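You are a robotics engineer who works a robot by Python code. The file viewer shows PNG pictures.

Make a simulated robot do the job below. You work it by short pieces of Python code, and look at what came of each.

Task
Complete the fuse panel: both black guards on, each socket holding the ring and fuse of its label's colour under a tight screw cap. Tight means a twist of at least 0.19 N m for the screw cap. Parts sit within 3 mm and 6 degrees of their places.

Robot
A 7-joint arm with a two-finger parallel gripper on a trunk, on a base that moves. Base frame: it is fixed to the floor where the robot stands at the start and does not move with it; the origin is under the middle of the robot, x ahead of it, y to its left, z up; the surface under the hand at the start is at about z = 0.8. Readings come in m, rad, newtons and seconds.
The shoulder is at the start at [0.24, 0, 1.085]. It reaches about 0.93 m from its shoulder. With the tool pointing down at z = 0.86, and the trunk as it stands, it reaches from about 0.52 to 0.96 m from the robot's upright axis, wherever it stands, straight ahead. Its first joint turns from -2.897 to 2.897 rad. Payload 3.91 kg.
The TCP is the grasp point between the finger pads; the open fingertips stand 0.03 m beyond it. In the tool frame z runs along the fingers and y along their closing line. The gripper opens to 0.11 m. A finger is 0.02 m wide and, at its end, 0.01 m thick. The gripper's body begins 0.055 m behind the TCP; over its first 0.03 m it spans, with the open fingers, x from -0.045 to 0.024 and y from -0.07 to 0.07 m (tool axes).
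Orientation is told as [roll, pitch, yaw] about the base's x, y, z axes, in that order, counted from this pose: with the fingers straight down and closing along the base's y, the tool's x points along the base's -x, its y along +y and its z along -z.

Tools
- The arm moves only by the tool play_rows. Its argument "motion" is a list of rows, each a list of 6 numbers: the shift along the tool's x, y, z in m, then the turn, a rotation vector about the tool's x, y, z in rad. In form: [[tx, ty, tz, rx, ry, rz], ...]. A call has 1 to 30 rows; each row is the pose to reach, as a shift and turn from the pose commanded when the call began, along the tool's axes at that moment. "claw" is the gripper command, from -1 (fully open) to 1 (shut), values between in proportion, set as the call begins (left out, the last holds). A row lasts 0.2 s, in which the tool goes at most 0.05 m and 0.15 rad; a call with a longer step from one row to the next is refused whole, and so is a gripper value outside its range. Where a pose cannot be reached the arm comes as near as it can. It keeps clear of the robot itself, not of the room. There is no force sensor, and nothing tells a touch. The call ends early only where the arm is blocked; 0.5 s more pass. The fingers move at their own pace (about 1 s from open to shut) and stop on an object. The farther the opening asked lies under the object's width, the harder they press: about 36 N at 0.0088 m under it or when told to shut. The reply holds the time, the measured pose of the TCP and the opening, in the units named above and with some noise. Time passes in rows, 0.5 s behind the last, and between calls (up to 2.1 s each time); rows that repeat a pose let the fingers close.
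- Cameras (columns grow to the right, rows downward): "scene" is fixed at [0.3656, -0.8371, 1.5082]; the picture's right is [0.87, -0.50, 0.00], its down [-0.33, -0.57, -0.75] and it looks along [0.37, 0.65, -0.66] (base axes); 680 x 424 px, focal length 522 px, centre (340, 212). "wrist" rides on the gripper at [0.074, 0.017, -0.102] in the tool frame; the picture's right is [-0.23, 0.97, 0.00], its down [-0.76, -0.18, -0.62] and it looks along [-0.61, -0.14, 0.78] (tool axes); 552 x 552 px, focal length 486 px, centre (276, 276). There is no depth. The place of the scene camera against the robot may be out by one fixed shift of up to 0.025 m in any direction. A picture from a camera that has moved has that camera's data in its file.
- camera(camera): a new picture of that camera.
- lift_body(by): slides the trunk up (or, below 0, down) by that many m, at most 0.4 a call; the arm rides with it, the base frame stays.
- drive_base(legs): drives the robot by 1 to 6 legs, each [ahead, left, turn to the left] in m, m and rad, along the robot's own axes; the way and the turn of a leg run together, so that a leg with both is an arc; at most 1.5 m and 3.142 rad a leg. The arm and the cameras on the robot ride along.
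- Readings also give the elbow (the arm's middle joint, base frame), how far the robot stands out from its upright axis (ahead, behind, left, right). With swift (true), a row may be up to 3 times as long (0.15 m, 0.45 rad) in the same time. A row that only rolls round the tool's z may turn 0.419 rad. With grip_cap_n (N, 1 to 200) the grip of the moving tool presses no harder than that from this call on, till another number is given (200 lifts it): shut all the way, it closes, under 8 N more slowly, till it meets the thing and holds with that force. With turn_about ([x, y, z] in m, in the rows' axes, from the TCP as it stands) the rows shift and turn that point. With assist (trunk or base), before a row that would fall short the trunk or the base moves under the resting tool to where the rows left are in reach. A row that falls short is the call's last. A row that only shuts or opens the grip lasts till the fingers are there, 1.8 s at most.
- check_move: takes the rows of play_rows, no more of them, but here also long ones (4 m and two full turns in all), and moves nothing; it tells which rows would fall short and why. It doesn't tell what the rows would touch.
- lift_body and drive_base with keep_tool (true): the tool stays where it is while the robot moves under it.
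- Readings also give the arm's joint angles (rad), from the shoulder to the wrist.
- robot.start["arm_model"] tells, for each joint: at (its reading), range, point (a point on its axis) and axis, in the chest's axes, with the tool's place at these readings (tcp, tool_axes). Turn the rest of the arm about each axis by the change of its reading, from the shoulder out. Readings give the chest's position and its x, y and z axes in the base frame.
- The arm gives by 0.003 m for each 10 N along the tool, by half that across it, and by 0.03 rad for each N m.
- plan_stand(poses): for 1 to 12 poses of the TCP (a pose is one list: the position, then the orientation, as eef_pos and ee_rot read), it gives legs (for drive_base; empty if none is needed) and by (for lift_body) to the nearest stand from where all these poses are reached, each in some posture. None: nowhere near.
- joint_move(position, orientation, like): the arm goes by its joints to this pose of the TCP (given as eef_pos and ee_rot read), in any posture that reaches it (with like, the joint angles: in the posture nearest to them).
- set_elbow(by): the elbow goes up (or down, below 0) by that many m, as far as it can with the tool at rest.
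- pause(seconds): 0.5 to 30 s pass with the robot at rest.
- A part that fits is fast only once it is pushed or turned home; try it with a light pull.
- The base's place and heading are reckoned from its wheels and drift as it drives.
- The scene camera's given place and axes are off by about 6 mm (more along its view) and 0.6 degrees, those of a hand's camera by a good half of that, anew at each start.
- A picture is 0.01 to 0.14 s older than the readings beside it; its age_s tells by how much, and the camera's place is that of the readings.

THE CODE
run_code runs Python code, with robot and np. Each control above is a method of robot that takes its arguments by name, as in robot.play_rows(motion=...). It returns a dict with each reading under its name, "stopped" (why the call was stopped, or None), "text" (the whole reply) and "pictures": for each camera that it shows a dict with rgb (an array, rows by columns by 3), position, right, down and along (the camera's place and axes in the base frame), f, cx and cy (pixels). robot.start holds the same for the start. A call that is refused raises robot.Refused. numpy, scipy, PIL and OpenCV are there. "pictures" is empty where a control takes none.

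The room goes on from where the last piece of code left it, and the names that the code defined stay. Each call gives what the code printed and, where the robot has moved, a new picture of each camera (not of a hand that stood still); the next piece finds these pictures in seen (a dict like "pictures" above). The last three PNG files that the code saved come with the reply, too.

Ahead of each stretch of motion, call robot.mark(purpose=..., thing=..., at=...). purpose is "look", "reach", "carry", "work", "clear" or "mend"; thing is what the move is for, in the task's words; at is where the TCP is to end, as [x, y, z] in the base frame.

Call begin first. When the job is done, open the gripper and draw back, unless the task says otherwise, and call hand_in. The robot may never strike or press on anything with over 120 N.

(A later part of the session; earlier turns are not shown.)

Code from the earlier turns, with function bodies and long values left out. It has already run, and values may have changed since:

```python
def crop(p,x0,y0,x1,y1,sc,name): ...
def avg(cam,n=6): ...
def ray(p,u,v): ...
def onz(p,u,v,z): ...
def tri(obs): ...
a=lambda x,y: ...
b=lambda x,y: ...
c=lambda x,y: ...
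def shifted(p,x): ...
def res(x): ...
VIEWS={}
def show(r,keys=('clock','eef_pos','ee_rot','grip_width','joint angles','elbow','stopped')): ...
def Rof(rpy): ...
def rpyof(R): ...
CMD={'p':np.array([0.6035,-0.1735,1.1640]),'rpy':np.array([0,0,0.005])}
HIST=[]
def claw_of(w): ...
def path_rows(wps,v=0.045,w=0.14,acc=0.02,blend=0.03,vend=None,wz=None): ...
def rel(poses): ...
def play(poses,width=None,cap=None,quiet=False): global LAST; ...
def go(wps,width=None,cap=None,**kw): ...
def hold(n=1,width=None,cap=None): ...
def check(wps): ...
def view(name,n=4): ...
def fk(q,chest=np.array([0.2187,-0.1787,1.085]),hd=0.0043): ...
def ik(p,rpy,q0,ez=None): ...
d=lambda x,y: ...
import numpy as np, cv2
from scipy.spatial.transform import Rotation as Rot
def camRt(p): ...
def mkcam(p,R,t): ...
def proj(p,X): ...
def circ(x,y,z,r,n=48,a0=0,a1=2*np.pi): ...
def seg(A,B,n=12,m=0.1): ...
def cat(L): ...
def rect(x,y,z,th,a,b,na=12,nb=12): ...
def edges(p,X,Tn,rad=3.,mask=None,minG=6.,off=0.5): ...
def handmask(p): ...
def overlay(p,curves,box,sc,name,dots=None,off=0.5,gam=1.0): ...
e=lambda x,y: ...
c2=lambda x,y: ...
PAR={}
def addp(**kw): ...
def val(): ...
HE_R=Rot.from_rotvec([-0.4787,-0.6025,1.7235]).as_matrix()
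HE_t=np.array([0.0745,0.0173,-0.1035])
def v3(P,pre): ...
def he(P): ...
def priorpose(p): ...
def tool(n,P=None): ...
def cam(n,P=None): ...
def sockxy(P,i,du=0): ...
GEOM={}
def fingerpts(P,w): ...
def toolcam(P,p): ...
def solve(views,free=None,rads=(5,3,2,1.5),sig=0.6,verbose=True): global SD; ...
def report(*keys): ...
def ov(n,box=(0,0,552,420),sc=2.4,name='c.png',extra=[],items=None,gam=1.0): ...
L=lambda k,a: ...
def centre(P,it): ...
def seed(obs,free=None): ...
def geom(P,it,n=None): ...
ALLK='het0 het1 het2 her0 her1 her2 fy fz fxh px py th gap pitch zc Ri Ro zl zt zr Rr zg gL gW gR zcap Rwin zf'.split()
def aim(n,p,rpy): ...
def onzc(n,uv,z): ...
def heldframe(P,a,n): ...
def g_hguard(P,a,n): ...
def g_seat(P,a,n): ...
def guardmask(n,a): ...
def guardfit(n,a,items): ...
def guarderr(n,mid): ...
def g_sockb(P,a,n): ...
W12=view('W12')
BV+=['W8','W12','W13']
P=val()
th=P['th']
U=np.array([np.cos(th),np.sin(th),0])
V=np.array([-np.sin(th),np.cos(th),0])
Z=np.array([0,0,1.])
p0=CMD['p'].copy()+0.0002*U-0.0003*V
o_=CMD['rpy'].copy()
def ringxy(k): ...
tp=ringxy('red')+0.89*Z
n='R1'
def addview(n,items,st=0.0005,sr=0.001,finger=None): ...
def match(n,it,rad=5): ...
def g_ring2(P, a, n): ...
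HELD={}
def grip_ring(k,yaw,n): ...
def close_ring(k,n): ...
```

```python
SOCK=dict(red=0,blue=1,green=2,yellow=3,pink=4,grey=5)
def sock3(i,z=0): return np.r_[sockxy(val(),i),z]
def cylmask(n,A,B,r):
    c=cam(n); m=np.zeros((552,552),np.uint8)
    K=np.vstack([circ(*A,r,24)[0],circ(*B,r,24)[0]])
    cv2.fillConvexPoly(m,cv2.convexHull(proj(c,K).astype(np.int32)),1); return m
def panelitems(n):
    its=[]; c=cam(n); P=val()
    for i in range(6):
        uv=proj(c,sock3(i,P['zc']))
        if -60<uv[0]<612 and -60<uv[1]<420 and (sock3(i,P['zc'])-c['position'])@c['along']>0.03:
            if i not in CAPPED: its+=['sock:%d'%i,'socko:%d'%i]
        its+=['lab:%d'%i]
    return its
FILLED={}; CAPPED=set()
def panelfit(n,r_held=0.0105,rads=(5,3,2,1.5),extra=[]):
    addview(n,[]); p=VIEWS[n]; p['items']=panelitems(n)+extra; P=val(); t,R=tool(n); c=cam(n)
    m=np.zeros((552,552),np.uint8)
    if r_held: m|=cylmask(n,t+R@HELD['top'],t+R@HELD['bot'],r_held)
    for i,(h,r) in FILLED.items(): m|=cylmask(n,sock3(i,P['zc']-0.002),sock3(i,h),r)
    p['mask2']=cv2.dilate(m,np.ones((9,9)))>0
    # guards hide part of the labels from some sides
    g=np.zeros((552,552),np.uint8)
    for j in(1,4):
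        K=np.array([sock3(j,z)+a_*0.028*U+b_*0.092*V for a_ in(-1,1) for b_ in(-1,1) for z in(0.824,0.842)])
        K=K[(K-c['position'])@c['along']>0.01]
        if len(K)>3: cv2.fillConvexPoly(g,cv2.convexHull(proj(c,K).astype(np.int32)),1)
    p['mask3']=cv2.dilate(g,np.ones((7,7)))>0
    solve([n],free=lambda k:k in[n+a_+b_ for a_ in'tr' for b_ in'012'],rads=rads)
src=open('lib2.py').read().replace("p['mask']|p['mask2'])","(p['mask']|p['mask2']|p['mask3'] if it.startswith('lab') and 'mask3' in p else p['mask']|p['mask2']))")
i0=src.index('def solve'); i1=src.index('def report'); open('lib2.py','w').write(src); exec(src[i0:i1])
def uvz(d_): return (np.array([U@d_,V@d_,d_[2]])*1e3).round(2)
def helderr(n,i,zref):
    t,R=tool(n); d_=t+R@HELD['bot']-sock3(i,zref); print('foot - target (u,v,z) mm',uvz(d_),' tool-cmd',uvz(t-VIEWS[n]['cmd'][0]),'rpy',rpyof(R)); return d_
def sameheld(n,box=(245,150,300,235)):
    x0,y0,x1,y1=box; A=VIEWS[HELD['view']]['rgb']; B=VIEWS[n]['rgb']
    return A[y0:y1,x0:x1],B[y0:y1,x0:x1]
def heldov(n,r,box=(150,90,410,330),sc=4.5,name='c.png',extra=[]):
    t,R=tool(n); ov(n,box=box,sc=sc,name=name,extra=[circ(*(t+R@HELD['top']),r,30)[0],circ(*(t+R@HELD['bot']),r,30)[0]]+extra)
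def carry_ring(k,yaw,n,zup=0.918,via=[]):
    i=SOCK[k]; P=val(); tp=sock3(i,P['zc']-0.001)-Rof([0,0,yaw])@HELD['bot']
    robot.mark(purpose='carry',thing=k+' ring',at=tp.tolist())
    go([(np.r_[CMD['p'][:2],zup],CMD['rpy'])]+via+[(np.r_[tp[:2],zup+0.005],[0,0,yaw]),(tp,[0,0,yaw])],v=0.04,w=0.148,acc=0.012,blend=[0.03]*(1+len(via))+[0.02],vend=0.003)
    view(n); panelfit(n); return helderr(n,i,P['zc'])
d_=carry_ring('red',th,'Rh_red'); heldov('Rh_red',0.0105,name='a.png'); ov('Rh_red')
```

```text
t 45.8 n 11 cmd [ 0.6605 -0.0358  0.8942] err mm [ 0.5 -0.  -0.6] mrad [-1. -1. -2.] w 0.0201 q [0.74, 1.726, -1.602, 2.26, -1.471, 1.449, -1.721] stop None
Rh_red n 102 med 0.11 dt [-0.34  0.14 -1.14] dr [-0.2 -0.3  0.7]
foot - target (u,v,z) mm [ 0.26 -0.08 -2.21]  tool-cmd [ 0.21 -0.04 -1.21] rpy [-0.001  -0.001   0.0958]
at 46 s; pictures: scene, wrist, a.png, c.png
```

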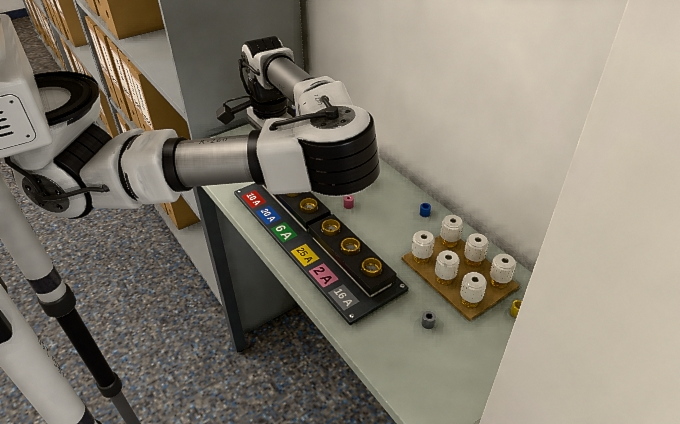

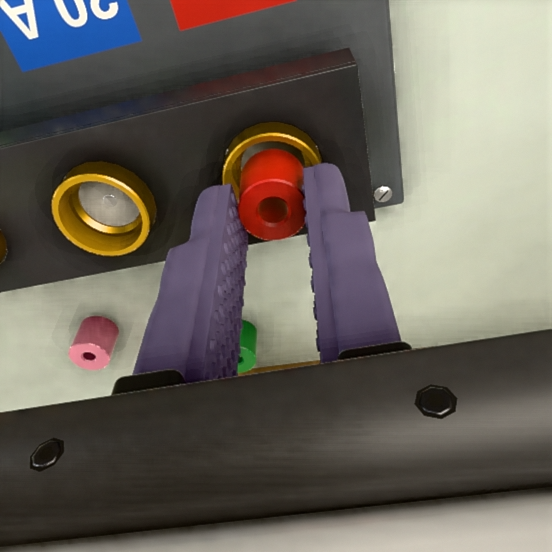

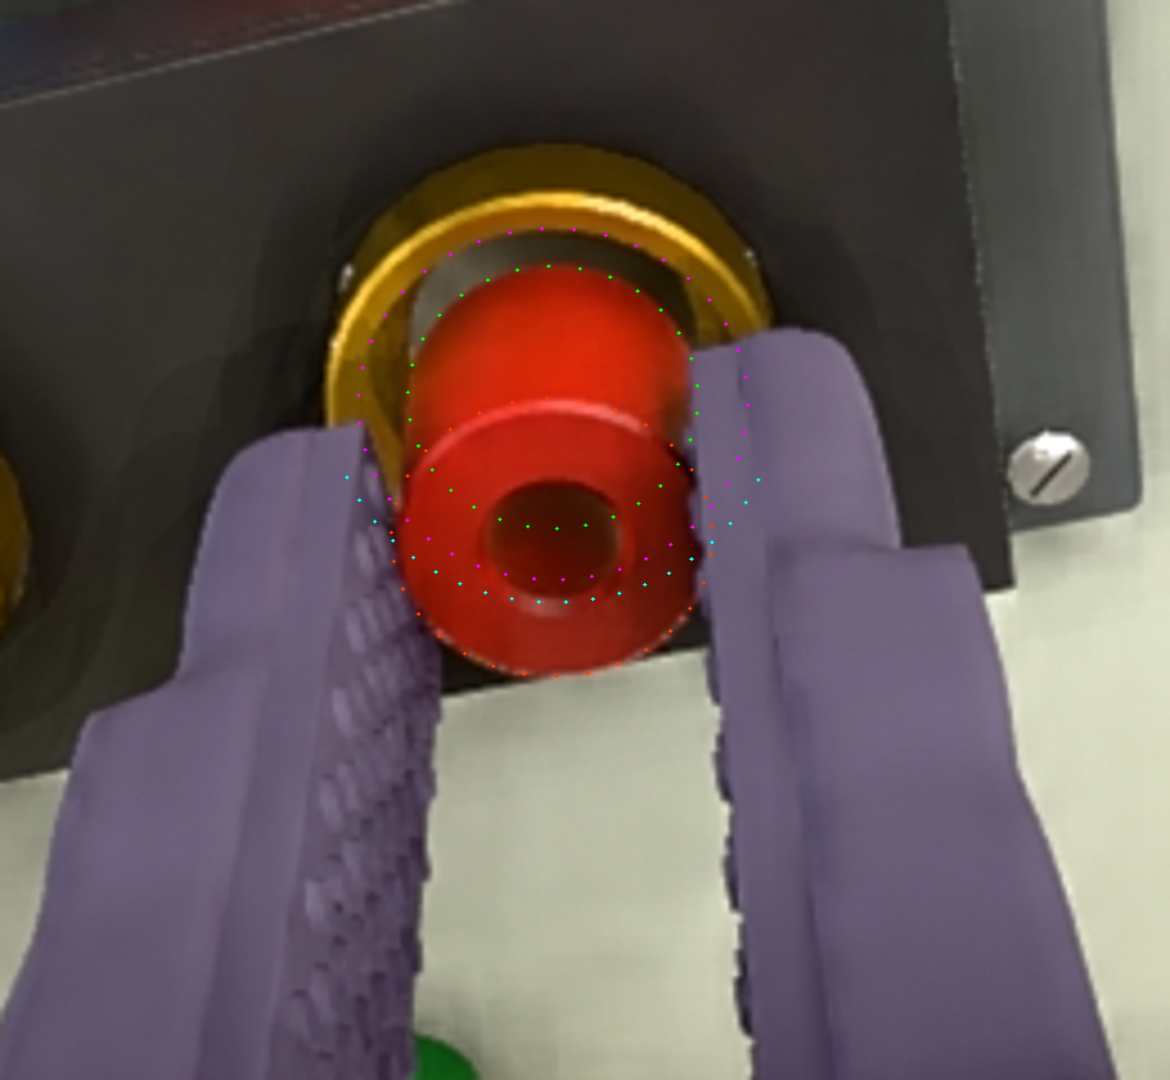

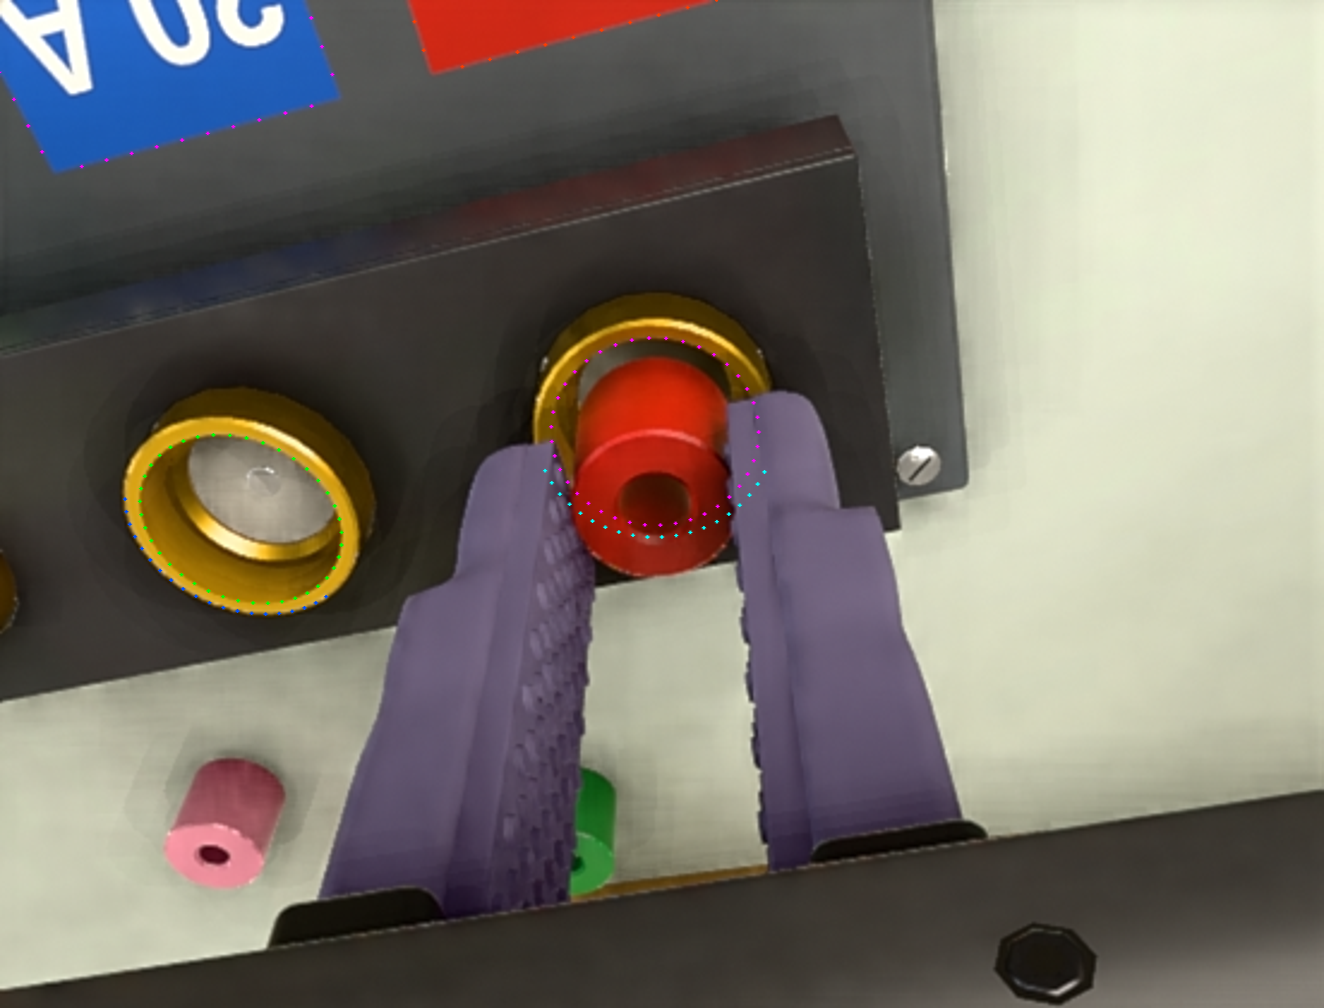

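```python
p0=CMD['p']-0.0002*U; o_=CMD['rpy'].copy()
robot.mark(purpose='work',thing='red ring',at=[p0[0],p0[1],0.8833])
play([np.r_[p0[:2],z,o_] for z in(0.892,0.889,0.886,0.883,0.880)])
n='Rs_red'; view(n); panelfit(n); helderr(n,0,val()['zfl']); heldov(n,0.0105)
```

```text
t 47.0 n 5 cmd [ 0.6603 -0.0358  0.88  ] err mm [-0.   1.   4.9] mrad [-1. -1. -2.] w 0.0201 q [0.737, 1.716, -1.627, 2.26, -1.494, 1.436, -1.719] stop None
Rs_red n 86 med 0.08 dt [-0.42 -0.01 -0.37] dr [ 0.1 -0.   0.2]
foot - target (u,v,z) mm [ 0.34 -0.35  0.61]  tool-cmd [ 0.53 -0.33  3.85] rpy [-0.0006 -0.0003  0.0956]
at 47 s; pictures: scene, wrist, c.png
```

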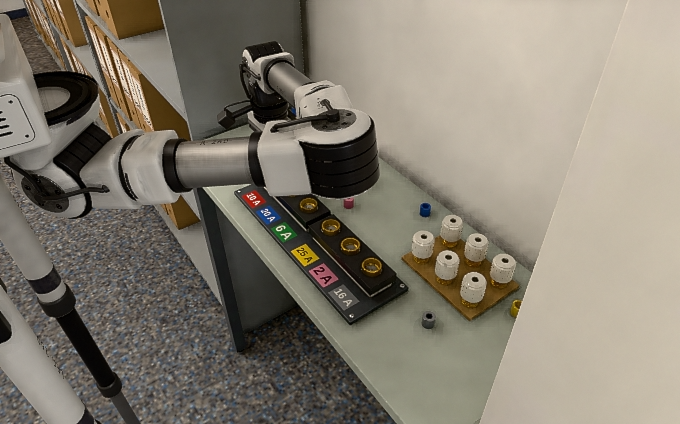

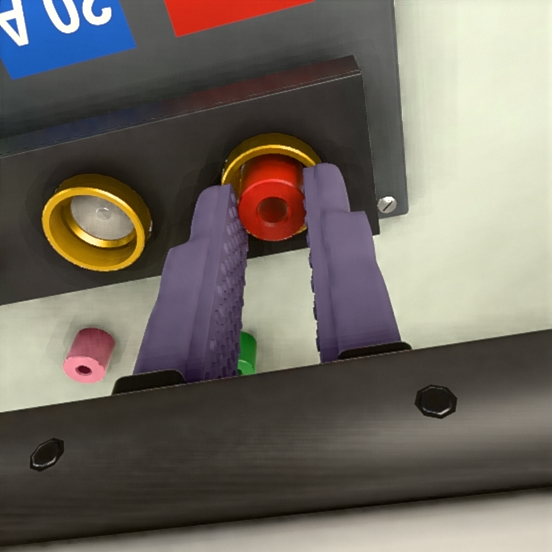

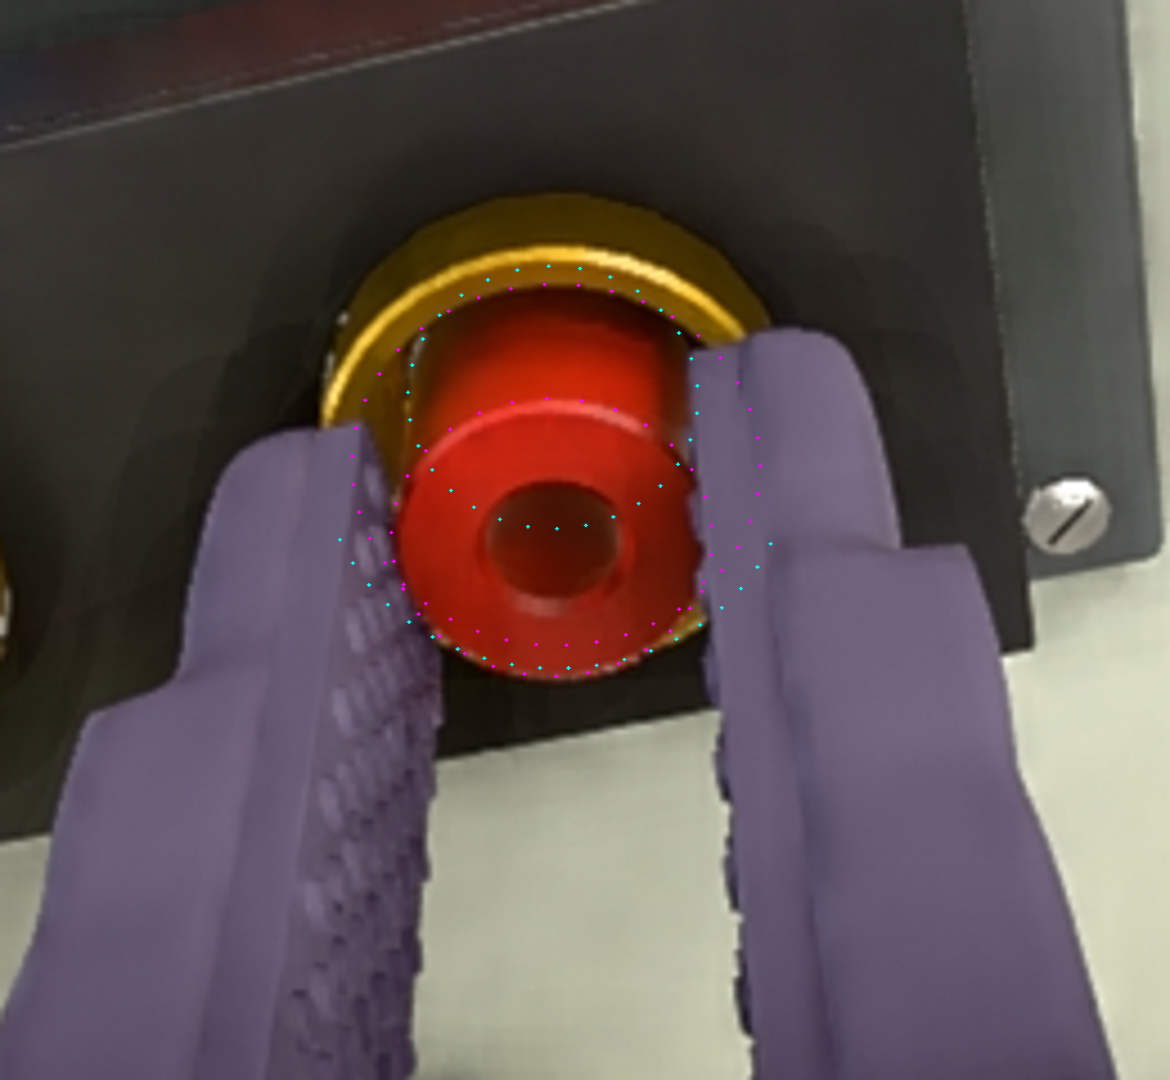

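```python
p0=CMD['p'].copy()
robot.mark(purpose='work',thing='red ring',at=[p0[0],p0[1],0.8865])
play([np.r_[p0[:2],z,o_] for z in(0.877,0.876,0.881,0.885,0.8868)])
n='Rp_red'; view(n); panelfit(n); helderr(n,0,val()['zfl']); heldov(n,0.0105)
```

```text
t 48.3 n 5 cmd [ 0.6603 -0.0358  0.8868] err mm [-0.  -0.  -0.3] mrad [-3. -1. -2.] w 0.0201 q [0.74, 1.721, -1.62, 2.264, -1.487, 1.438, -1.721] stop None
Rp_red n 87 med 0.09 dt [ 0.25 -0.24 -1.13] dr [ 0.4 -0.5 -0.9]
foot - target (u,v,z) mm [-0.05 -1.05  2.82]  tool-cmd [ 0.09 -1.03 -0.74] rpy [-0.0005 -0.0015  0.0975]
at 48 s; pictures: scene, wrist, c.png
```

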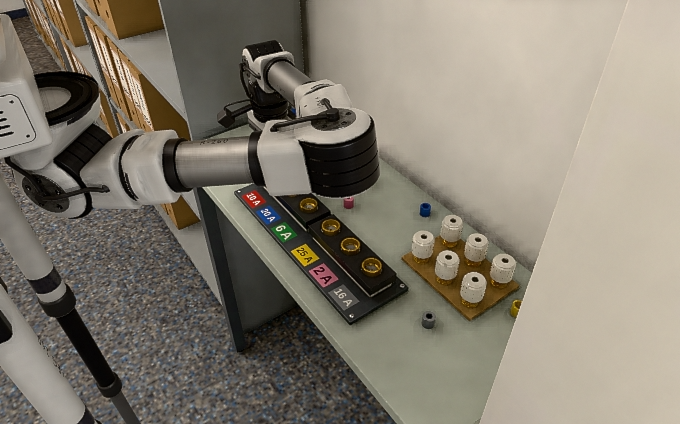

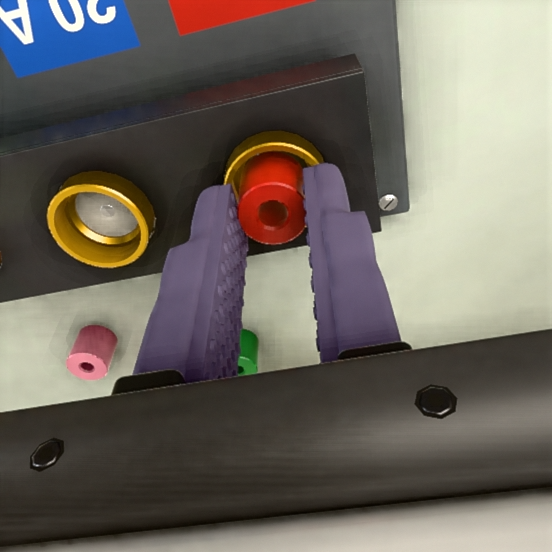

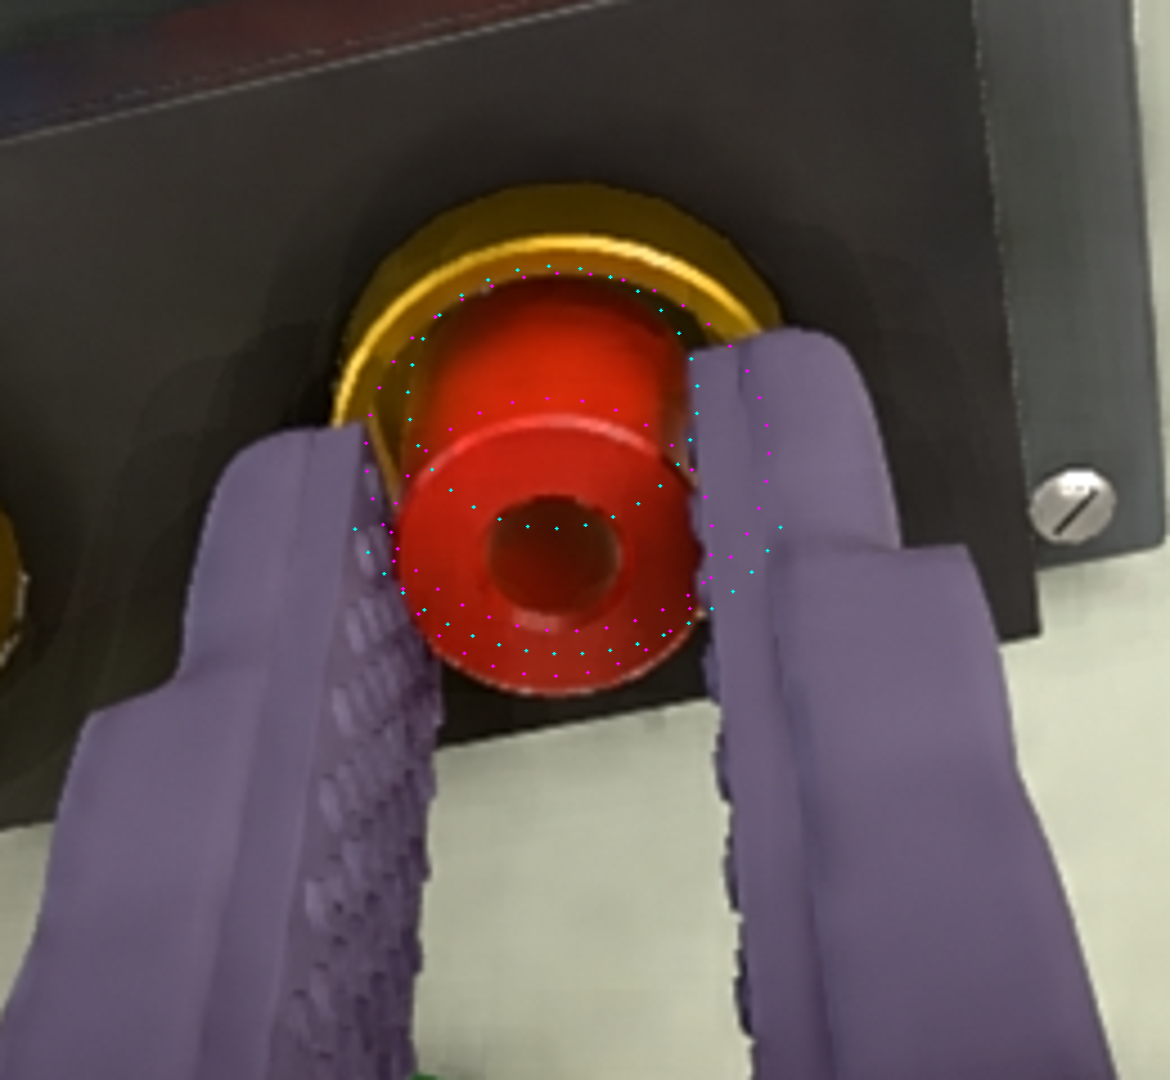

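```python
p0=CMD['p']+0.0005*V
robot.mark(purpose='carry',thing='red ring',at=[p0[0],p0[1],0.8815])
play([np.r_[p0[:2],z,o_] for z in(0.8835,0.8815)])
def release(thing,width):
    robot.mark(purpose='clear',thing=thing,at=(CMD['p']+0.03*Z).tolist()); hold(1,width=width)
release('red ring',0.040)
FILLED[0]=(0.8595,0.0105)
def fetch_ring(k,yaw,zup=0.91,via=[]):
    gp=ringxy(k)+0.8438*Z
    robot.mark(purpose='reach',thing=k+' ring',at=gp.tolist())
    go([(np.r_[CMD['p'][:2],zup],CMD['rpy'])]+via+[(np.r_[gp[:2],zup],[0,0,yaw]),(gp,[0,0,yaw])],v=0.04,w=0.148,acc=0.013,blend=[0.018]+[0.03]*len(via)+[0.025],vend=0.003)
    close_ring(k,'Rg_'+k)
fetch_ring('green',th)
ov('Rg_green',box=(190,130,370,310),sc=4,name='a.png')
d_=carry_ring('green',th,'Rh_green'); ov('Rh_green',extra=[circ(*(tool('Rh_green')[0]+tool('Rh_green')[1]@HELD['top']),0.0105,30)[0]])
```

```text
t 48.9 n 2 cmd [ 0.6603 -0.0353  0.8815] err mm [-0.2 -0.4  0.4] mrad [-1. -1. -2.] w 0.0201 q [0.737, 1.714, -1.632, 2.262, -1.497, 1.433, -1.719] stop None
t 49.7 n 1 cmd [ 0.6603 -0.0353  0.8815] err mm [ 0.2  1.4 -0.5] mrad [-1. -1. -2.] w 0.0399 q [0.737, 1.714, -1.634, 2.262, -1.499, 1.431, -1.719] stop None
t 51.8 n 9 cmd [ 0.7763 -0.0711  0.8438] err mm [ 0.4  1.2 -0.5] mrad [-1. -1. -2.] w 0.0399 q [0.721, 1.642, -1.714, 1.915, -1.55, 1.412, -2.047] stop None
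before closing (46, 1.22)
t 53.2 n 1 cmd [ 0.7763 -0.0711  0.8438] err mm [ 0.4  1.2 -0.6] mrad [-1. -1. -2.] w 0.0201 q [0.721, 1.642, -1.714, 1.915, -1.55, 1.412, -2.047] stop None
Rg_green n 29 med 0.31 dt [0. 0. 0.] dr [0. 0. 0.]
held top [ 0.6511 -0.195  24.8229] bottom [ 0.6246 -0.2093 44.4034]
t 55.3 n 9 cmd [ 0.6717 -0.1552  0.8945] err mm [-0.5 -0.3 -1.4] mrad [-1. -1. -2.] w 0.0201 q [1.1, 1.714, -1.585, 2.314, -1.473, 1.464, -2.026] stop None
Rh_green n 161 med 0.12 dt [ 0.31 -0.16 -2.97] dr [-0.6 -0.9  1. ]
foot - target (u,v,z) mm [-0.11 -0.88 -2.77]  tool-cmd [-0.08 -0.87 -1.77] rpy [-0.0004  0.0007  0.0972]
at 55 s; pictures: scene, wrist, a.png, c.png
```

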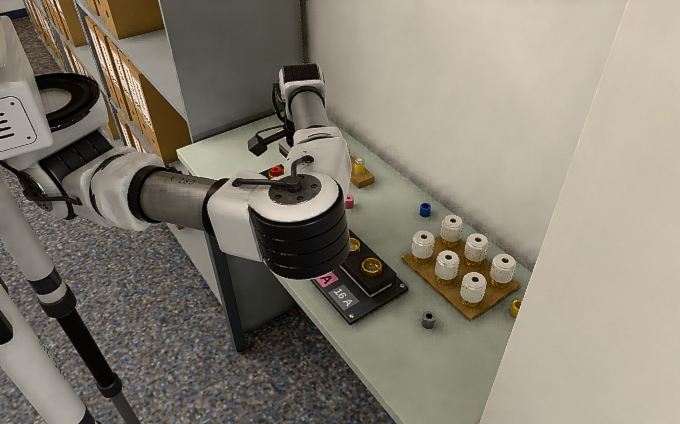

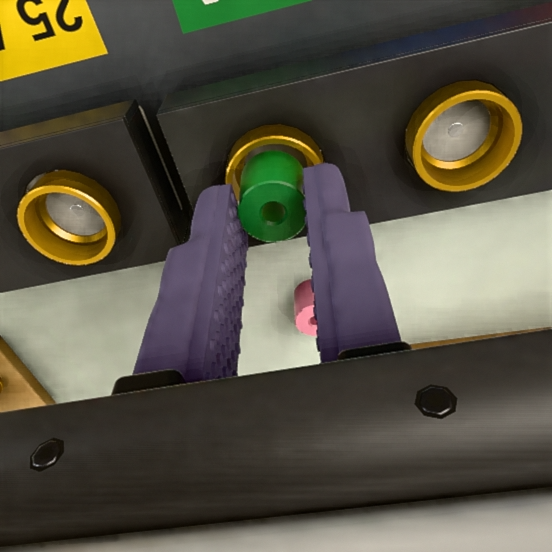

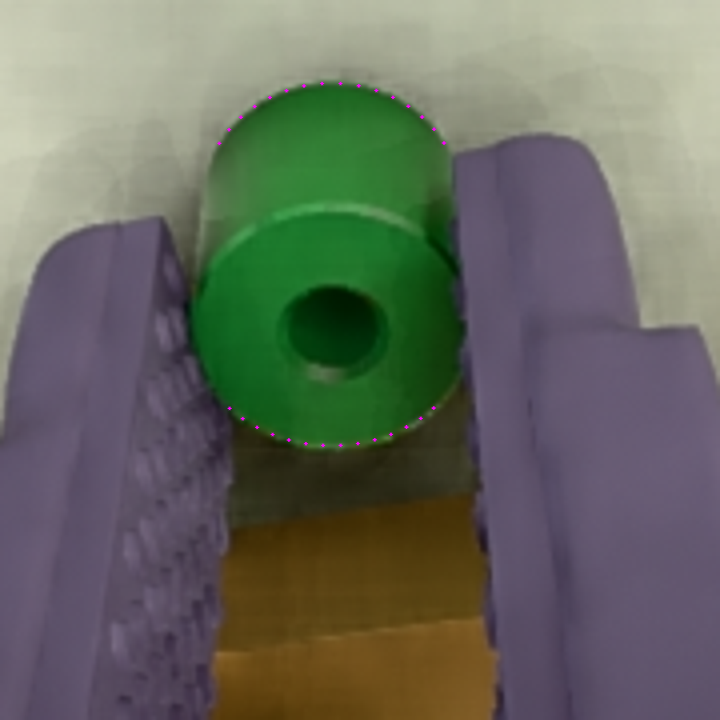

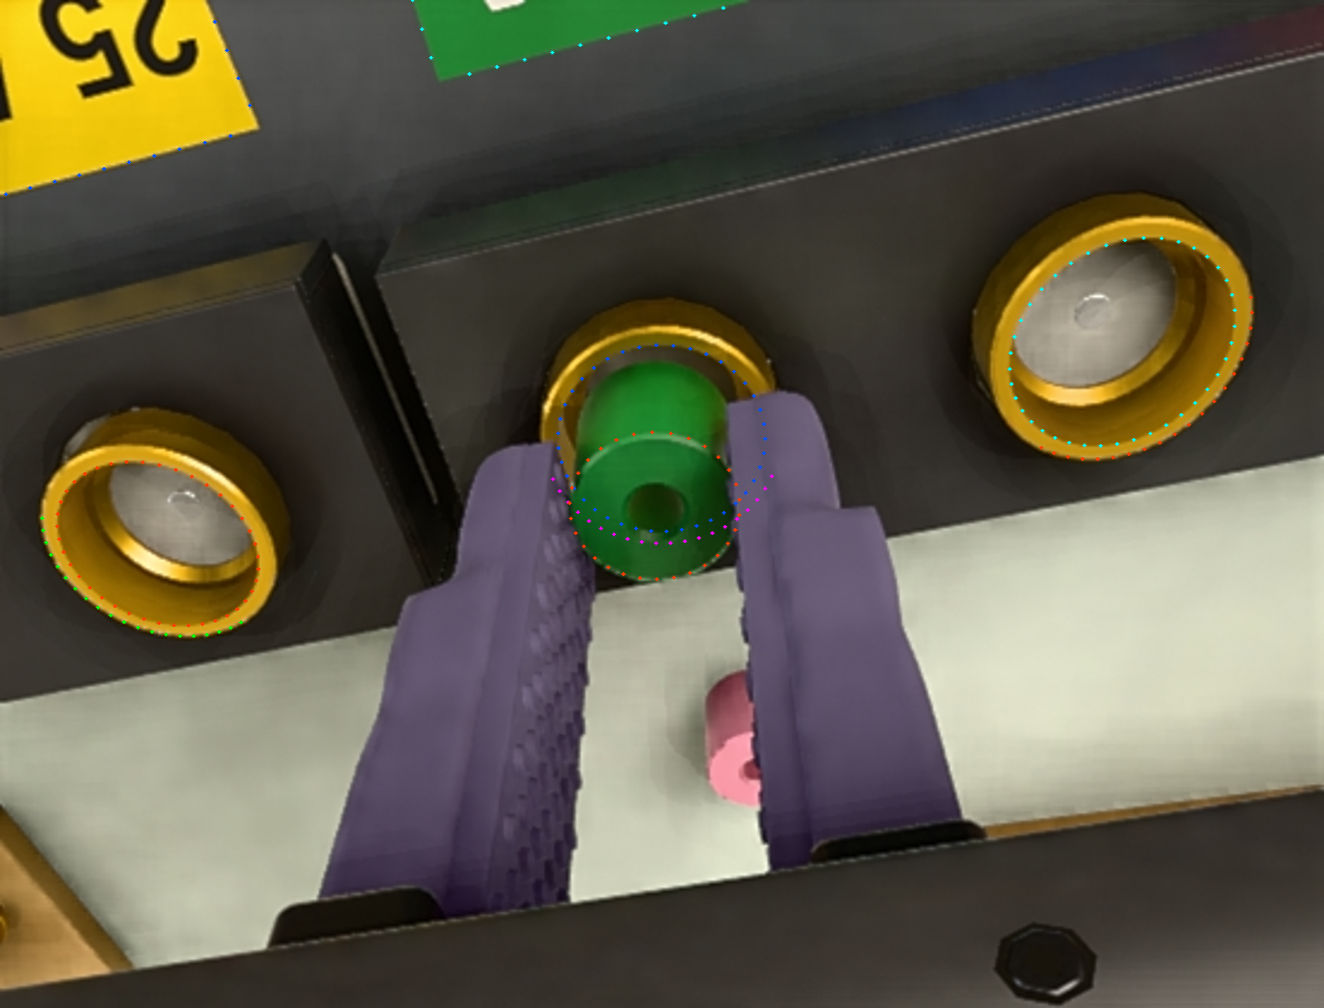

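```python
for cp,cr,r in HIST:
    pf,Rf,_=fk(r['joint angles']); print(r['clock'],'fk-eef',((pf-np.array(r['eef_pos']))*1e3).round(1),r['chest position'],r['trunk travel left (down, up)'],r['robot x, y, heading'])
```

```text
4.7 fk-eef [-0.7 -0.2  1.5] [0.2193, -0.1787, 1.084] [-0.6, 0.082] [0.0821, -0.181, 0.007]
9.8 fk-eef [-0.1 -0.1 -0.4] [0.2195, -0.1784, 1.0861] [-0.6, 0.082] [0.0821, -0.181, 0.007]
11.1 fk-eef [-0.8 -0.   0.1] [0.2194, -0.1784, 1.0861] [-0.6, 0.082] [0.0821, -0.181, 0.007]
12.6 fk-eef [-0.8 -0.2 -0.1] [0.2194, -0.1784, 1.0861] [-0.6, 0.082] [0.0821, -0.181, 0.007]
16.2 fk-eef [ 0.6 -0.2  0. ] [0.2194, -0.1784, 1.0861] [-0.6, 0.082] [0.0821, -0.181, 0.007]
17.5 fk-eef [-0.1 -1.8  0.2] [0.2194, -0.1784, 1.0861] [-0.6, 0.082] [0.0821, -0.181, 0.007]
18.9 fk-eef [ 1.  -1.3 -2. ] [0.2185, -0.1779, 1.0867] [-0.6, 0.082] [0.0821, -0.181, 0.009]
20.2 fk-eef [ 1.1  0.2 -0.3] [0.2183, -0.1778, 1.0854] [-0.6, 0.082] [0.0821, -0.181, 0.007]
21.5 fk-eef [ 0.2 -0.3  0.4] [0.2181, -0.1778, 1.0852] [-0.6, 0.082] [0.0821, -0.181, 0.007]
22.3 fk-eef [-1.6  0.2 -0.3] [0.2183, -0.1778, 1.0855] [-0.6, 0.082] [0.0821, -0.181, 0.007]
26.2 fk-eef [-0.4 -1.1  0.6] [0.2183, -0.1778, 1.085] [-0.6, 0.082] [0.0821, -0.181, 0.007]
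27.4 fk-eef [ 0.2 -0.5 -0.2] [0.2184, -0.1778, 1.085] [-0.6, 0.082] [0.0821, -0.181, 0.007]
28.6 fk-eef [ 0.2 -0.5 -0.2] [0.2184, -0.1778, 1.085] [-0.6, 0.082] [0.0821, -0.181, 0.007]
32.8 fk-eef [-0.3 -0.8 -0.5] [0.2184, -0.1778, 1.0853] [-0.6, 0.082] [0.0821, -0.181, 0.007]
34.5 fk-eef [ 0.1 -1.6 -0.9] [0.2181, -0.1779, 1.0855] [-0.6, 0.082] [0.0821, -0.181, 0.007]
36.1 fk-eef [-0.4 -0.5  0.1] [0.2184, -0.1778, 1.0852] [-0.6, 0.082] [0.0821, -0.181, 0.009]
36.8 fk-eef [ 0.3 -0.3  0.3] [0.2182, -0.1778, 1.0854] [-0.6, 0.082] [0.0821, -0.181, 0.007]
37.6 fk-eef [ 0.  -0.3  0.3] [0.2184, -0.1778, 1.0853] [-0.6, 0.082] [0.0821, -0.181, 0.007]
41.0 fk-eef [ 0.  -1.3  0.6] [0.2184, -0.1778, 1.0854] [-0.6, 0.082] [0.0821, -0.181, 0.007]
42.3 fk-eef [-0.7  0.6  0.1] [0.2184, -0.1778, 1.0853] [-0.6, 0.082] [0.0821, -0.181, 0.007]
43.2 fk-eef [-0.3  0.8  0.3] [0.2184, -0.1778, 1.0854] [-0.6, 0.082] [0.0821, -0.181, 0.007]
45.8 fk-eef [ 0.1 -0.1  0.5] [0.2188, -0.1785, 1.0846] [-0.6, 0.082] [0.0821, -0.181, 0.007]
47.0 fk-eef [ 1.  -1.2 -0.7] [0.2182, -0.1788, 1.0847] [-0.6, 0.082] [0.0821, -0.181, 0.007]
48.3 fk-eef [-0.  -0.8  0.7] [0.2194, -0.1772, 1.0844] [-0.6, 0.082] [0.0821, -0.181, 0.007]
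48.9 fk-eef [ 0.2 -0.4  0.3] [0.2193, -0.1773, 1.0845] [-0.6, 0.082] [0.0821, -0.181, 0.007]
49.7 fk-eef [ 0.  -2.2  0.5] [0.2195, -0.177, 1.0844] [-0.6, 0.082] [0.0821, -0.181, 0.009]
51.8 fk-eef [ 0.  -0.9  1. ] [0.2193, -0.1772, 1.0845] [-0.6, 0.082] [0.0821, -0.181, 0.007]
53.2 fk-eef [ 0.  -0.9  1.1] [0.2194, -0.1772, 1.0845] [-0.6, 0.082] [0.0821, -0.181, 0.007]
55.3 fk-eef [ 0.2 -0.4  2.6] [0.2198, -0.1777, 1.0814] [-0.6, 0.082] [0.0821, -0.181, 0.007]
at 55 s; pictures: none, as the robot has not moved
```

```python
def priorpose(p):
    r=p['r']; Rc,tc=camRt(p); Rb=Rc@HE_R.T; pb=tc-Rb@HE_t; pe=np.array(r['eef_pos'])
    pf,Rf,_=fk(r['joint angles'],chest=np.array([0.2187,-0.1786,r['chest position'][2]]))
    t=0.75*pf+0.15*pe+0.1*pb; t[2]=0.4*pf[2]+0.35*pe[2]+0.25*pb[2]
    return t,Rf
for n in BV[1:]+['Rh_red','Rs_red','Rp_red','Rh_green']: print(n,((tool(n)[0]-priorpose(VIEWS[n])[0])*1e3).round(1),end='; ')
print()
def seat_ring(k,d_,gain=0.75):
    i=SOCK[k]; P=val(); p0=CMD['p']-gain*np.r_[d_[:2],0]; o_=CMD['rpy'].copy()
    zs=P['zfl']+0.0006+HELD['bot'][2]; z0=CMD['p'][2]
    robot.mark(purpose='carry',thing=k+' ring',at=[p0[0],p0[1],zs])
    play([np.r_[p0[:2],z,o_] for z in np.interp([0.15,0.42,0.7,0.9,1],[0,1],[z0,zs-0.002])])
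    n='Rs_'+k; view(n); panelfit(n); d_=helderr(n,i,P['zfl'])
    if d_[2]>0.0016: heldov(n,0.0105); raise RuntimeError('not seated')
    release(k+' ring',0.040); FILLED[i]=(0.8595,0.0105)
    n='Rr_'+k; view(n); panelfit(n,r_held=0); ringcheck(n,i)
def g_seated(P,a,n):
    x,y=P['sx'+a],P['sy'+a]; return cat([circ(x,y,P['sz'+a],P['Rr'],36)])
GEOM['seated']=g_seated
def ringcheck(n,i,name='a.png'):
    P=val(); ov(n,box=(170,110,390,300),sc=4,name=name,items=['sock:%d'%i],extra=[circ(*sockxy(P,i),P['zfl']+0.0006+0.0196,0.0105,40)[0]])
seat_ring('green',d_)
fetch_ring('pink',th)
d_=carry_ring('pink',th,'Rh_pink'); heldov('Rh_pink',0.0105,box=(0,0,552,420),sc=2.4)
```

```text
W1 [-0.5  0.1 -0.4]; W2 [-0.1 -0.6  0.2]; W3 [ 0.4 -0.  -0.6]; W4 [-0.1  0.3 -0.9]; W5 [ 0.5 -0.6 -1. ]; W6 [-0.   0.2 -0.5]; W7 [-0.  -0.7 -0.9]; W9 [-0.  -0.3 -0.2]; W10 [-0.1  0.2 -0.1]; W11 [ 0.1 -0.3 -0.1]; W8 [ 0.2 -0.4 -0.6]; W12 [ 0.4  0.1 -0.2]; W13 [-0.  -0.3 -0.2]; Rh_red [-0.3  0.1 -0.6]; Rs_red [-0.3 -0.3 -0.4]; Rp_red [ 0.2 -0.4 -0.4]; Rh_green [ 0.3 -0.2 -0.2]; 
t 56.4 n 5 cmd [ 0.6717 -0.1545  0.8822] err mm [0.7 0.3 1.3] mrad [-1. -1. -2.] w 0.0201 q [1.093, 1.703, -1.611, 2.313, -1.499, 1.452, -2.023] stop None
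Rs_green n 142 med 0.1 dt [ 0.54 -0.57  0.21] dr [-0.5 -0.8 -1. ]
foot - target (u,v,z) mm [ 0.85 -0.16 -0.18]  tool-cmd [ 0.77 -0.81  1.22] rpy [-0.0002  0.0001  0.0977]
t 57.2 n 1 cmd [ 0.6717 -0.1545  0.8822] err mm [ 0.3 -0.5 -0.6] mrad [-1. -1. -2.] w 0.0402 q [1.093, 1.702, -1.614, 2.313, -1.503, 1.45, -2.023] stop None
Rr_green n 173 med 0.1 dt [ 0.3  -0.45 -0.17] dr [-0.  -0.3 -0.8]
t 59.1 n 8 cmd [ 0.7639 -0.1474  0.8438] err mm [0.2 1.2 0. ] mrad [-1.  1. -2.] w 0.0402 q [0.925, 1.642, -1.705, 2.002, -1.56, 1.419, -2.164] stop None
before closing (46, 1.68)
t 60.2 n 1 cmd [ 0.7639 -0.1474  0.8438] err mm [0.2 1.1 0. ] mrad [-1.  1. -2.] w 0.0202 q [0.927, 1.642, -1.705, 2.002, -1.56, 1.419, -2.164] stop None
Rg_pink n 28 med 0.26 dt [0. 0. 0.] dr [0. 0. 0.]
held top [ 0.3615  0.0438 24.2631] bottom [ 0.3345  0.0222 43.8436]
t 62.5 n 10 cmd [ 0.6847 -0.2889  0.894 ] err mm [ 0.7  0.4 -1.4] mrad [-0.  3.  1.] w 0.0197 q [1.408, 1.696, -1.585, 2.218, -1.478, 1.485, -2.431] stop None
Rh_pink n 165 med 0.12 dt [ 0.15 -0.54  0.14] dr [-0.6 -0.7 -0.1]
foot - target (u,v,z) mm [ 0.76 -0.71 -1.7 ]  tool-cmd [ 0.8  -0.69 -0.7 ] rpy [-0.0004  0.0009  0.0985]
at 63 s; pictures: scene, wrist, a.png, c.png
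```

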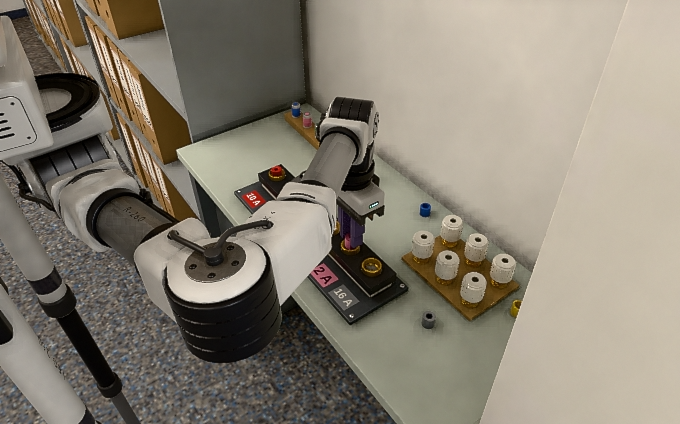

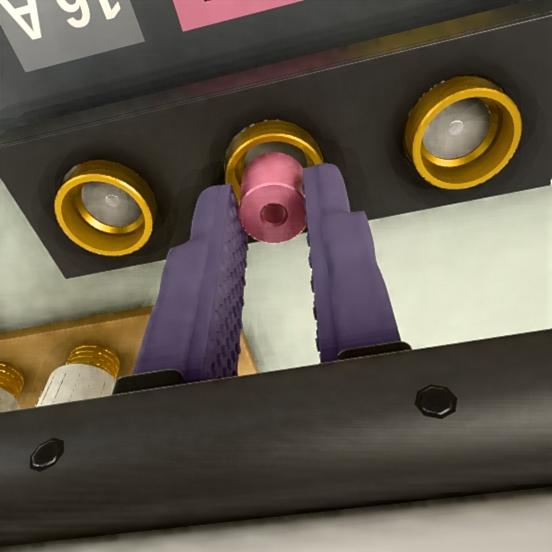

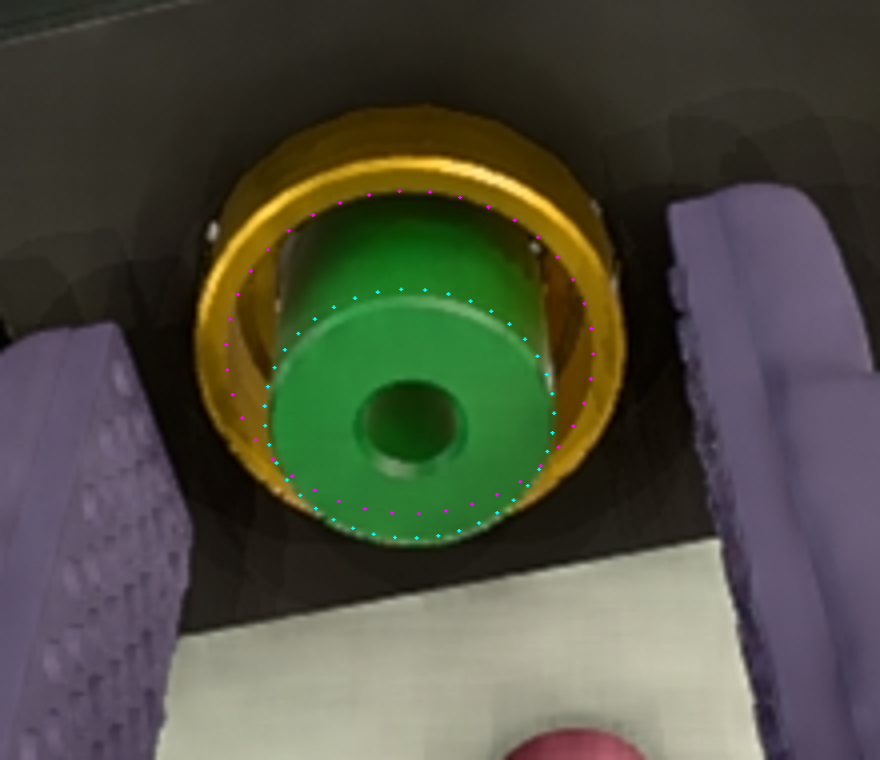

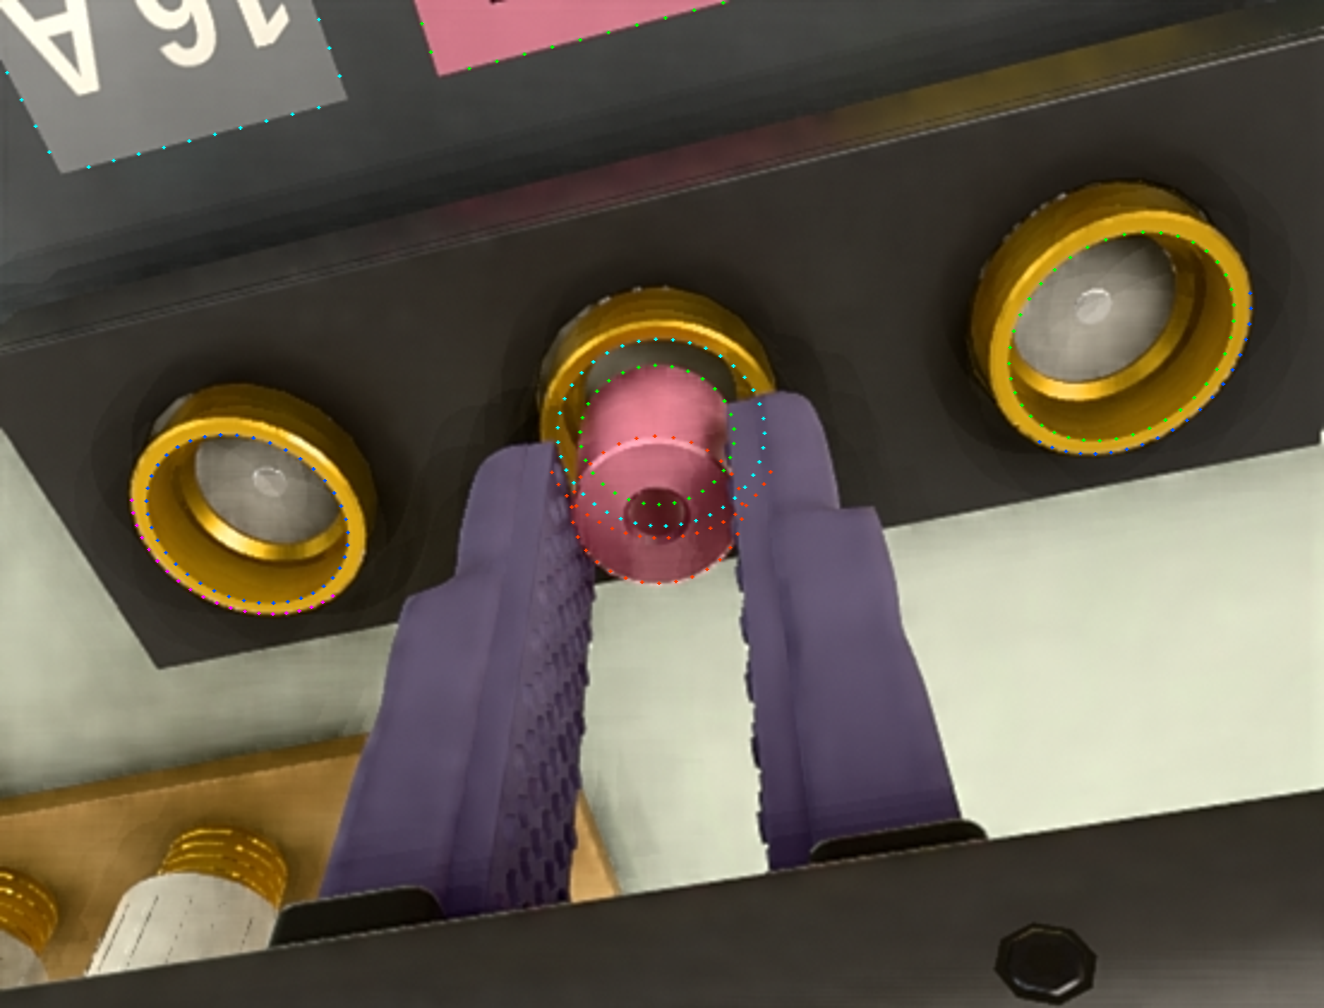

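```python
_pp=priorpose
def priorpose(p):
    t,R=_pp(p); t[2]-=0.0004; return t,R
seat_ring('pink',d_)
yg=th-0.4
fetch_ring('grey',yg)
d_=carry_ring('grey',yg,'Rh_grey'); heldov('Rh_grey',0.0105,box=(0,0,552,420),sc=2.4)
for cp,cr,r in HIST[-22:]: print(cp,cr[2].round(2),round(r['stands out'][0]+0.082-cp[0],3),end=' | ')
print()
for n,uvs,z in [('R1',[(1324,638),(0,865),(370,800)],0.8),('W4',[(1198,640),(1285,795)],0.0),('W3',[(1066,0),(1070,750)],0.8),('W2',[(400,905),(1280,768)],0.8)]:
    for uv in uvs: X=onzc(n,e(*uv),z); print(n,uvz(X))
for uv in [(337,820),(305,940)]:
    o_,dd=ray(cam('W2'),*e(*uv)); print(uvz(o_),(V@dd)/(U@dd))
```

```text
t 63.7 n 5 cmd [ 0.6841 -0.2884  0.8816] err mm [1.7 0.  2. ] mrad [-1. -4. -2.] w 0.0197 q [1.408, 1.684, -1.607, 2.225, -1.504, 1.471, -2.423] stop None
Rs_pink n 148 med 0.12 dt [-0.09 -0.8   0.47] dr [-0.9 -0.9  0.5]
foot - target (u,v,z) mm [0.24 0.01 0.7 ]  tool-cmd [ 0.66 -0.5   2.1 ] rpy [-0.0006 -0.0034  0.0979]
t 64.7 n 1 cmd [ 0.6841 -0.2884  0.8816] err mm [ 1.9  0.5 -0.7] mrad [ 1. -3. -2.] w 0.0398 q [1.407, 1.682, -1.614, 2.225, -1.511, 1.468, -2.423] stop None
Rr_pink n 174 med 0.1 dt [-0.14 -0.22 -0.1 ] dr [ 0.2 -0.9 -0.6]
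t 67.2 n 10 cmd [ 0.7267 -0.4634  0.8438] err mm [ 1.   1.9 -1.5] mrad [ 2. -1.  5.] w 0.0398 q [1.513, 1.621, -1.698, 1.817, -1.552, 1.433, -2.541] stop None
before closing (46, 2.67)
t 68.3 n 1 cmd [ 0.7267 -0.4634  0.8438] err mm [ 0.9  1.9 -1.4] mrad [ 2. -2.  5.] w 0.0199 q [1.513, 1.621, -1.698, 1.817, -1.552, 1.433, -2.541] stop None
Rg_grey n 27 med 0.3 dt [0. 0. 0.] dr [0. 0. 0.]
held top [ 1.0464 -0.0368 22.713 ] bottom [ 1.0731 -0.0733 42.2935]
t 70.4 n 9 cmd [ 0.6914 -0.3489  0.8924] err mm [ 0.1  0.9 -0.5] mrad [ 2. -2.  5.] w 0.0201 q [1.499, 1.696, -1.602, 2.129, -1.48, 1.475, -2.217] stop None
Rh_grey n 72 med 0.14 dt [ 0.2  -0.74 -0.31] dr [-0.8 -0.   0.5]
foot - target (u,v,z) mm [ 1.14 -0.77 -1.74]  tool-cmd [ 1.05 -0.82 -0.74] rpy [ 0.0022 -0.0016 -0.2961]
[ 0.6649 -0.0947  0.8595] -1.47 0.062 | [ 0.8228 -0.1616  0.89  ] 0.1 0.055 | [ 0.8228 -0.1616  0.8438] 0.1 0.055 | [ 0.8228 -0.1616  0.8438] 0.1 0.055 | [ 0.6605 -0.0358  0.8942] 0.1 0.05 | [ 0.6603 -0.0358  0.88  ] 0.1 0.051 | [ 0.6603 -0.0358  0.8868] 0.1 0.05 | [ 0.6603 -0.0353  0.8815] 0.1 0.051 | [ 0.6603 -0.0353  0.8815] 0.1 0.051 | [ 0.7763 -0.0711  0.8438] 0.1 0.052 | [ 0.7763 -0.0711  0.8438] 0.1 0.052 | [ 0.6717 -0.1552  0.8945] 0.1 0.05 | [ 0.6717 -0.1545  0.8822] 0.1 0.05 | [ 0.6717 -0.1545  0.8822] 0.1 0.051 | [ 0.7639 -0.1474  0.8438] 0.1 0.053 | [ 0.7639 -0.1474  0.8438] 0.1 0.053 | [ 0.6847 -0.2889  0.894 ] 0.1 0.055 | [ 0.6841 -0.2884  0.8816] 0.1 0.054 | [ 0.6841 -0.2884  0.8816] 0.1 0.054 | [ 0.7267 -0.4634  0.8438] -0.3 0.05 | [ 0.7267 -0.4634  0.8438] -0.3 0.05 | [ 0.6914 -0.3489  0.8924] -0.3 0.054 | 
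R1 [ 900.54 -127.02  800.  ]
R1 [ 900.98 -428.63  800.  ]
R1 [ 900.37 -333.88  800.  ]
W4 [  -59.02 -1018.17     0.  ]
W4 [ -307.69 -1129.18     0.  ]
W3 [ 702.16 -692.8   800.  ]
W3 [ 540.9  -692.05  800.  ]
W2 [ 900.42 -688.65  800.  ]
W2 [ 902.68 -324.37  800.  ]
[ 539.44 -485.9  1129.99] -0.6818493328497159
[ 539.44 -485.9  1129.99] -0.6766300317919346
at 70 s; pictures: scene, wrist, a.png, c.png
```

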